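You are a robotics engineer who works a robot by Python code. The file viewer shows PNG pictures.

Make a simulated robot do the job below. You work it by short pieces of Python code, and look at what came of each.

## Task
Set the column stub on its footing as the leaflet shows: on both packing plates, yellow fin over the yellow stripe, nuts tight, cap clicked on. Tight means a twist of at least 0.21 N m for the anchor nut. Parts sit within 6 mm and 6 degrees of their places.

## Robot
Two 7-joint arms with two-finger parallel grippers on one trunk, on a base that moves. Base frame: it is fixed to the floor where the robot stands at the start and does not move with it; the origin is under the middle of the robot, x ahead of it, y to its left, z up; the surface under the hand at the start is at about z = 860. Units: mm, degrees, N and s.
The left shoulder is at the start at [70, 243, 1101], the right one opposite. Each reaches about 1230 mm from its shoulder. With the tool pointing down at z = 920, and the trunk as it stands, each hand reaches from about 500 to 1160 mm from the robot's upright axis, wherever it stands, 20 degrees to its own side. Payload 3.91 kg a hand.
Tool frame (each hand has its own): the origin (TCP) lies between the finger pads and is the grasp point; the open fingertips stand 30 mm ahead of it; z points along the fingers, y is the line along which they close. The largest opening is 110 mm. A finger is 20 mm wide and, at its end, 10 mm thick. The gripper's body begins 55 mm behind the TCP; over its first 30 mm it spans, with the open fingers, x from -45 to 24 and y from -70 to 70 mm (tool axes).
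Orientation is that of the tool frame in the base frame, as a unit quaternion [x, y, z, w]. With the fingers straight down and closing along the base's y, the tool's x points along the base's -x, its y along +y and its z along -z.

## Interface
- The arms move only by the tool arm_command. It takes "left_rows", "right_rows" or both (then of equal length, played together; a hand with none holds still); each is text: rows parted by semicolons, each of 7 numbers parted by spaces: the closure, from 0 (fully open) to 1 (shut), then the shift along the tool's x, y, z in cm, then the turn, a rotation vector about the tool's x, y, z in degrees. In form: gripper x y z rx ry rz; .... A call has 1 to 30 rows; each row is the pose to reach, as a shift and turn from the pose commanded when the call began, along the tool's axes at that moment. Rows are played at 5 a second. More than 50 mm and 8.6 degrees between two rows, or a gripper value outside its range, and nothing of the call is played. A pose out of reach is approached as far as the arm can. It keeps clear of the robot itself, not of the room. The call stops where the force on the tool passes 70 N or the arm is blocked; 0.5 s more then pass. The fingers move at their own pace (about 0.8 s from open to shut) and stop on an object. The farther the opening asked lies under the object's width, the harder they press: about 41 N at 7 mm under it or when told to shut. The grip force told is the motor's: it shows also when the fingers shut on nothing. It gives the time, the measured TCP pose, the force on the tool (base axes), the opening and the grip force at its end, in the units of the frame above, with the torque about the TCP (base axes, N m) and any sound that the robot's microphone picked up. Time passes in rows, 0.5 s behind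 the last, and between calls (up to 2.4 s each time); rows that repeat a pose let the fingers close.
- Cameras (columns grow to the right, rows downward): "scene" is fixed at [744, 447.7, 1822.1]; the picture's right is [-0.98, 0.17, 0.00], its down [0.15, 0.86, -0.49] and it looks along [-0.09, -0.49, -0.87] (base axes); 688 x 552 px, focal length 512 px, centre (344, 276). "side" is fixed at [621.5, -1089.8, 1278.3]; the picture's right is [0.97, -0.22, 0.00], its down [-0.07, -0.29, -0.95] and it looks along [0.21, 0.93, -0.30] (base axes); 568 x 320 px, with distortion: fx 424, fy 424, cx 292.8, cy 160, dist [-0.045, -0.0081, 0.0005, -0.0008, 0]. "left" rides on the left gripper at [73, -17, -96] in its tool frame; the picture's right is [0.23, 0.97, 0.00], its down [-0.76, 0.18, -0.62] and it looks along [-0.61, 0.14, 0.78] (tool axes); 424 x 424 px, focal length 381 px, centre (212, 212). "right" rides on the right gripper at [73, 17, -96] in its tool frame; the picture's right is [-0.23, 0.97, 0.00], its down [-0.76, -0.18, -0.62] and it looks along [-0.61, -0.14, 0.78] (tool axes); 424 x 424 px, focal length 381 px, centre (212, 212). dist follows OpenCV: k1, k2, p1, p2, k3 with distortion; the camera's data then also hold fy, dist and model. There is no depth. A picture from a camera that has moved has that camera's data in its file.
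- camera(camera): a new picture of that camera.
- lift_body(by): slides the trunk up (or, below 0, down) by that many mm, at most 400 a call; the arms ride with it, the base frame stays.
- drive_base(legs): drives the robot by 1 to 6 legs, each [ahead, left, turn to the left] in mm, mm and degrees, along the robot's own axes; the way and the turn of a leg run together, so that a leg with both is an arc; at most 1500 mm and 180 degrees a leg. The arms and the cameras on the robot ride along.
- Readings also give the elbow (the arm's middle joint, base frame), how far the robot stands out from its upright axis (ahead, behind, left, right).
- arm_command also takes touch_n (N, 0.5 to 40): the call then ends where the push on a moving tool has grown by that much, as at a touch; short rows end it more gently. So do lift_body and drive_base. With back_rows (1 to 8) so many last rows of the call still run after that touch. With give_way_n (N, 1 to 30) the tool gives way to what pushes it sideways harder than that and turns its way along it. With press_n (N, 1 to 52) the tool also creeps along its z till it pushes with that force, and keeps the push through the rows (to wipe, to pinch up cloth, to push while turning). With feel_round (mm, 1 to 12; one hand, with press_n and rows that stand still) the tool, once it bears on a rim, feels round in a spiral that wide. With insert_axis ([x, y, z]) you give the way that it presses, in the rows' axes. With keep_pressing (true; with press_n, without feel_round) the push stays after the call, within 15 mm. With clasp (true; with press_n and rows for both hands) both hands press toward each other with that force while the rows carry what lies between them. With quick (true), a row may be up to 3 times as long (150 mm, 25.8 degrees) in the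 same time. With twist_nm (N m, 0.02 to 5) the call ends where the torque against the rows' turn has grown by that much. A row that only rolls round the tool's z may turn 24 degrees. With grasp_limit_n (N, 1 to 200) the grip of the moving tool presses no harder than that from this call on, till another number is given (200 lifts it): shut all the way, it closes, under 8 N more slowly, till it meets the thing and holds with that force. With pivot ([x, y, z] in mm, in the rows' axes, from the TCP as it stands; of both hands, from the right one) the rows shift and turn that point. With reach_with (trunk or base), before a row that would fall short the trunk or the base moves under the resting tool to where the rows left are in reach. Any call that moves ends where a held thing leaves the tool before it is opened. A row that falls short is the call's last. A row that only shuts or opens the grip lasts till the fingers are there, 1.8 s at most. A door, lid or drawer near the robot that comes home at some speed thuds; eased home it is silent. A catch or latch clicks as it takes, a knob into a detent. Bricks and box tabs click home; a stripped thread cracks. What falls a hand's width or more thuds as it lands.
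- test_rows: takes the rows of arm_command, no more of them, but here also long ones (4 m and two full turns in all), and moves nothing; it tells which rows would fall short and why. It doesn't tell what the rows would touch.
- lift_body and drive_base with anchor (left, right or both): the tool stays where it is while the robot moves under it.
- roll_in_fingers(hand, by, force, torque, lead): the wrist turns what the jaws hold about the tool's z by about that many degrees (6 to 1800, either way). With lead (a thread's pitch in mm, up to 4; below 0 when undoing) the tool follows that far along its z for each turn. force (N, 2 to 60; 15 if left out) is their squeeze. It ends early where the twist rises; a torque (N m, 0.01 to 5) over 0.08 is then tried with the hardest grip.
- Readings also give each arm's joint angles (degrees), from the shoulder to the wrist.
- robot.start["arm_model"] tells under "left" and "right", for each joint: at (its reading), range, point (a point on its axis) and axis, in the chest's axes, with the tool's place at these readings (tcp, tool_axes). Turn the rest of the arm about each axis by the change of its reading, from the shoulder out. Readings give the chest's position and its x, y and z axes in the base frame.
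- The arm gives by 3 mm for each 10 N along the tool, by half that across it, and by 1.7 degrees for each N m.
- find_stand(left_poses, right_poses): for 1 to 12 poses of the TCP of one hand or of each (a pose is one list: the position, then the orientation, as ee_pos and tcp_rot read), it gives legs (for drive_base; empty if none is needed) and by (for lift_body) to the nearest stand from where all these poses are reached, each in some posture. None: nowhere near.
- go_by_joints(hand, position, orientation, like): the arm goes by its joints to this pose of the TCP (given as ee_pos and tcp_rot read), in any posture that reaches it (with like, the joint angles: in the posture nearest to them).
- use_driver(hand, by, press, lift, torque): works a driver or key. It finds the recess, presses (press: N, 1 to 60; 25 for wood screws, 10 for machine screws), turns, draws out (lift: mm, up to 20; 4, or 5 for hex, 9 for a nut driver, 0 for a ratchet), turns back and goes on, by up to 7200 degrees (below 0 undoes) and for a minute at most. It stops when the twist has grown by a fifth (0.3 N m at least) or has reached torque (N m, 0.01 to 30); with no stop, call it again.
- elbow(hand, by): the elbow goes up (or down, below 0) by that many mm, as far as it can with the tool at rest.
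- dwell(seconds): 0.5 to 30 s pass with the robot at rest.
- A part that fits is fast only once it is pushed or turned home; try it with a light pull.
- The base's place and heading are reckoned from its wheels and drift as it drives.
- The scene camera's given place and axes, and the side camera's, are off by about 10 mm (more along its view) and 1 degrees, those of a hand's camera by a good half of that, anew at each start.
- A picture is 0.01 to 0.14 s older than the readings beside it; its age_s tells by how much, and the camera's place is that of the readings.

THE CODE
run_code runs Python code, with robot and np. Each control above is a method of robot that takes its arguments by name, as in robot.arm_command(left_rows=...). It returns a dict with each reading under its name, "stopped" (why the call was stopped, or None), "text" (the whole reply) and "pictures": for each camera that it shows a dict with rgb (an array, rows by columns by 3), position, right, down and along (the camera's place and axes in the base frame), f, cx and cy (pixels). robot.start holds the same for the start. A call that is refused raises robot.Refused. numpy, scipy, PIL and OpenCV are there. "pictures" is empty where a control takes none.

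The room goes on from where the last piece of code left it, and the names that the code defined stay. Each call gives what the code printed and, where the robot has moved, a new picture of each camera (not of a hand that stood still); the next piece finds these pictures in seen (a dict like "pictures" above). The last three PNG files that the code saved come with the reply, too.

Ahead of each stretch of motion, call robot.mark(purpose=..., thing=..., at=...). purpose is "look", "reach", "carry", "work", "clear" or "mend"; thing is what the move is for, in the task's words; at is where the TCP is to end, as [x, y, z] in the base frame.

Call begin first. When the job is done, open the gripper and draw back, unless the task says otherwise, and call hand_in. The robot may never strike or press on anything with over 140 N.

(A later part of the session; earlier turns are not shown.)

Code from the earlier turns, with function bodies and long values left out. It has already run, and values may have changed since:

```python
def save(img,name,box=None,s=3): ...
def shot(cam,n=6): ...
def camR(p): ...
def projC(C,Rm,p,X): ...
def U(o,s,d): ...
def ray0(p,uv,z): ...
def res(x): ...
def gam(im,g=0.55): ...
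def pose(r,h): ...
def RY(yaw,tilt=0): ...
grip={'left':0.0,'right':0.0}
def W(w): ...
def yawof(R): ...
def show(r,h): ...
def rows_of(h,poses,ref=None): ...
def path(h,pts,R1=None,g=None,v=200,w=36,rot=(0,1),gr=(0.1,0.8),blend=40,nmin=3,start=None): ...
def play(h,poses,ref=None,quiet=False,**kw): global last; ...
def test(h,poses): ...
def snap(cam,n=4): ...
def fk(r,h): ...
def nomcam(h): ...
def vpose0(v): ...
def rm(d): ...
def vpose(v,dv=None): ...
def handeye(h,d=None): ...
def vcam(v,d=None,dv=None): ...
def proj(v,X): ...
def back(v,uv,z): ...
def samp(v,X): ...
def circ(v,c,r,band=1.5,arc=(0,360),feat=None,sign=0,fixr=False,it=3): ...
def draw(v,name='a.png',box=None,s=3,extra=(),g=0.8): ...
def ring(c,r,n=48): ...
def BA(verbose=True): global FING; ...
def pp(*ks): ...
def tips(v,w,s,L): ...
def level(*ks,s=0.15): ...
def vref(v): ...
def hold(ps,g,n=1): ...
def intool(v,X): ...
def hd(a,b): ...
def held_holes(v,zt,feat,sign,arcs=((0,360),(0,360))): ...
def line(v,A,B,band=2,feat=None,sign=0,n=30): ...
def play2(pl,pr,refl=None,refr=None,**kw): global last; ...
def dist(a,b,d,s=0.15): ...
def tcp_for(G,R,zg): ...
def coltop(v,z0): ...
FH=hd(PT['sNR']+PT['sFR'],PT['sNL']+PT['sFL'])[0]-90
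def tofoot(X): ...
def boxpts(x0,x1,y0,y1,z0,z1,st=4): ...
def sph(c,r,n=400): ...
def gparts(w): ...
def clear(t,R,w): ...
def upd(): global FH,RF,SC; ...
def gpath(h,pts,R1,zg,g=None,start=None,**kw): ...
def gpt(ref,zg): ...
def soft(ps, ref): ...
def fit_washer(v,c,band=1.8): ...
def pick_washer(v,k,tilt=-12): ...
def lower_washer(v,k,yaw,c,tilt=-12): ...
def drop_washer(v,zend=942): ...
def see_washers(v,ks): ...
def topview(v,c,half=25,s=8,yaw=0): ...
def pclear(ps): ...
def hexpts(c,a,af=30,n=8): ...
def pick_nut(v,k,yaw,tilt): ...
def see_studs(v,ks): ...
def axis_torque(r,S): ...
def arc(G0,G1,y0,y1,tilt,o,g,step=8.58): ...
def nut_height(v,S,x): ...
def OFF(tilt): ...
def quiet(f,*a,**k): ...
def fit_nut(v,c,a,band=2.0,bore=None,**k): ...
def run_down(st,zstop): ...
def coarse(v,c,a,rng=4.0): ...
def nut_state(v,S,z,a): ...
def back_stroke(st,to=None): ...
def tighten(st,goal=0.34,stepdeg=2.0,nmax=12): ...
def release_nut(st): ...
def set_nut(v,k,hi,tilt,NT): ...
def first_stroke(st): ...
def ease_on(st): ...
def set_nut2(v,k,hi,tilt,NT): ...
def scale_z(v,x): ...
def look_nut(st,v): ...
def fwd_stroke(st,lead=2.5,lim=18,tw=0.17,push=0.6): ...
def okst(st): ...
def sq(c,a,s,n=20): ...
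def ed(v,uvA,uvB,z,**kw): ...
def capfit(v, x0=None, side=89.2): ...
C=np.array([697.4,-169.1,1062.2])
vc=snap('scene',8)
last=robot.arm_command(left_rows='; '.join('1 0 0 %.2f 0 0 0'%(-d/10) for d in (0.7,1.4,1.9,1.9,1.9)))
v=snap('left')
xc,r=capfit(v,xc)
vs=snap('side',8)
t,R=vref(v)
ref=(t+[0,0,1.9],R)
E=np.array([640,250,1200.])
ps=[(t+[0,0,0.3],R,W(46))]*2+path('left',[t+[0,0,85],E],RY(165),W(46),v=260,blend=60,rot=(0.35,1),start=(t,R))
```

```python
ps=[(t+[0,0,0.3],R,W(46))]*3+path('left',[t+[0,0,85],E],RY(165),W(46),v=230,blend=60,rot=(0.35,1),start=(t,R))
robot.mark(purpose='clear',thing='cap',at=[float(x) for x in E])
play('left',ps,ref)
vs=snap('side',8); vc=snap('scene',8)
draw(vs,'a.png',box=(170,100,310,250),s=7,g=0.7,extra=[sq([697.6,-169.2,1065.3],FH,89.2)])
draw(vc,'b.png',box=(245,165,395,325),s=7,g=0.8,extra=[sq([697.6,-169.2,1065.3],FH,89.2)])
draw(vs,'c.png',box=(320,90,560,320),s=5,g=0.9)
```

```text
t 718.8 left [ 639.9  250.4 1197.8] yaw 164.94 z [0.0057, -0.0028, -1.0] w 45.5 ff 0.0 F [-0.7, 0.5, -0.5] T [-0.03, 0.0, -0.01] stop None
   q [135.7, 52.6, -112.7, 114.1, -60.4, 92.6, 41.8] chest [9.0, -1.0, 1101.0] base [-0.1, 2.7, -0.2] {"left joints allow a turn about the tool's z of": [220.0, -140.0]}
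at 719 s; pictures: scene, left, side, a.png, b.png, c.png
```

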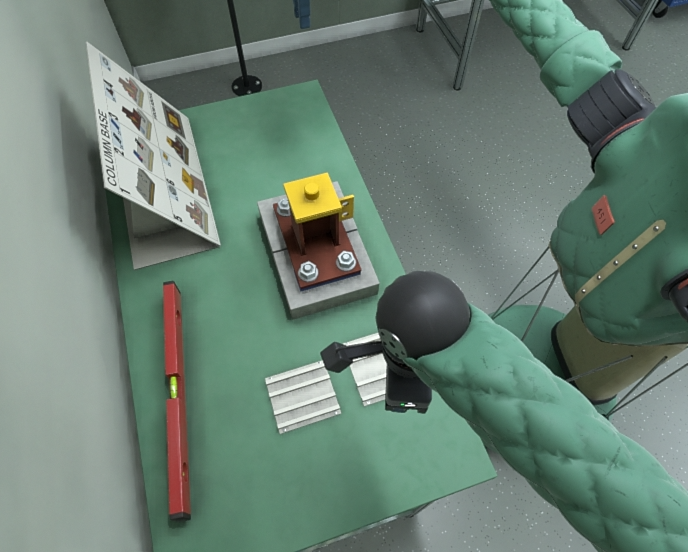

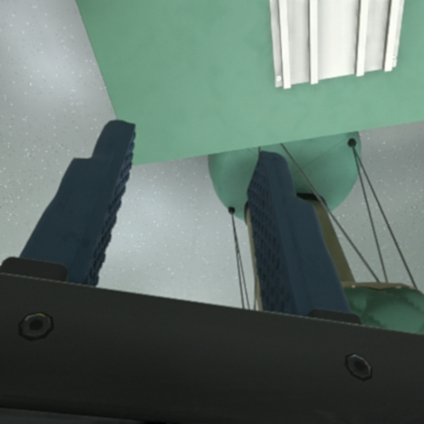

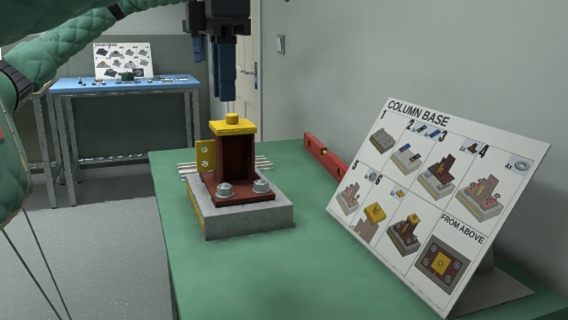

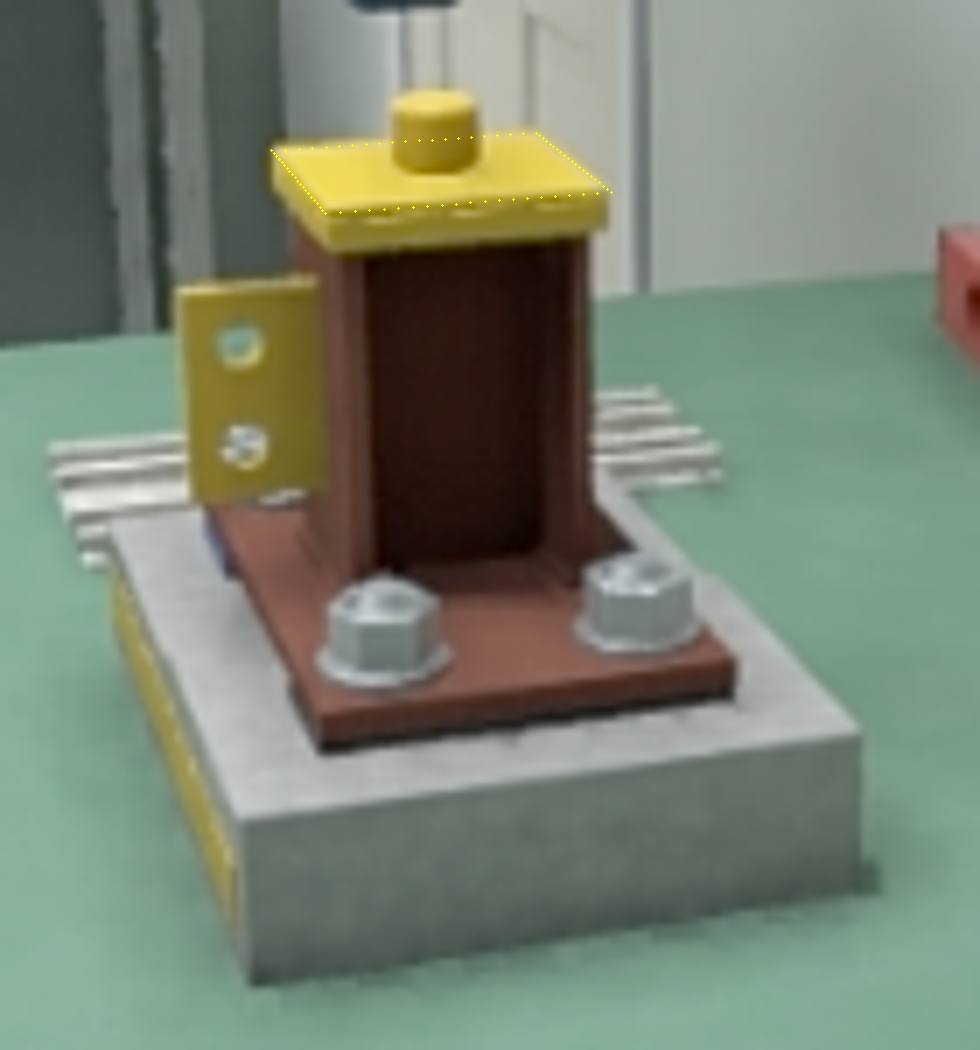

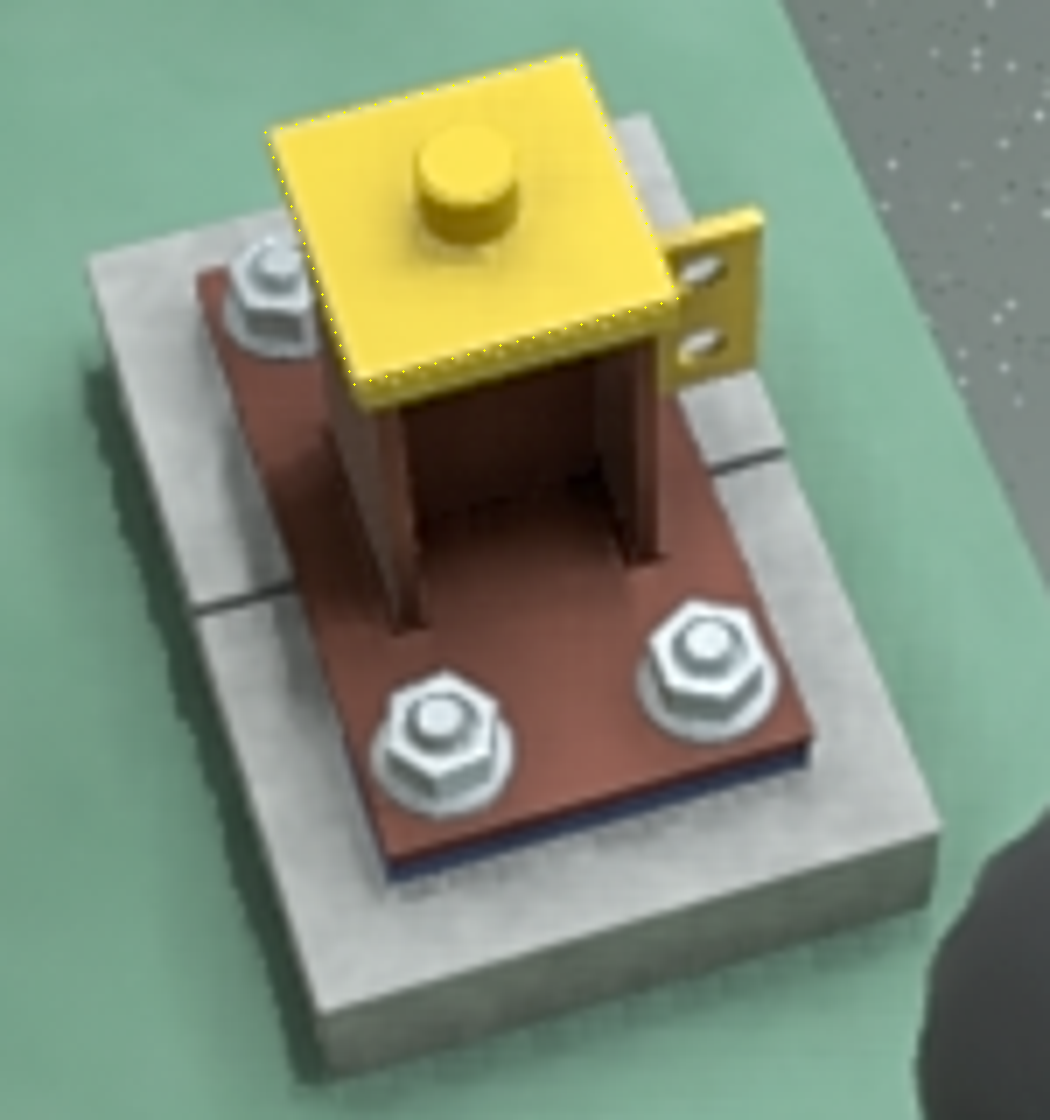

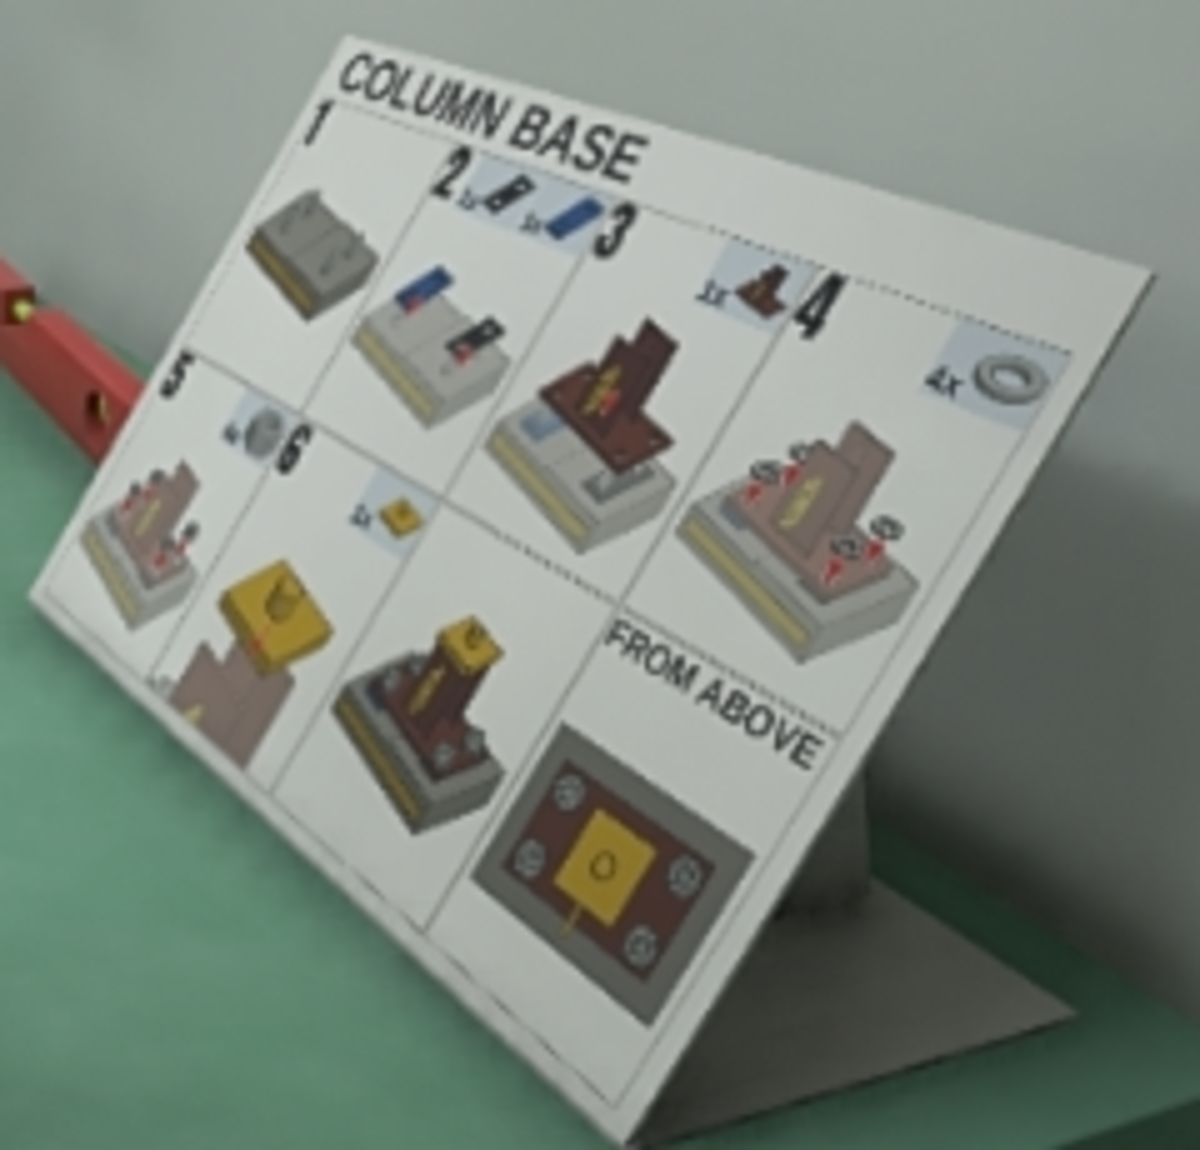

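Request:
hand_in()

```text
Handed in.
```

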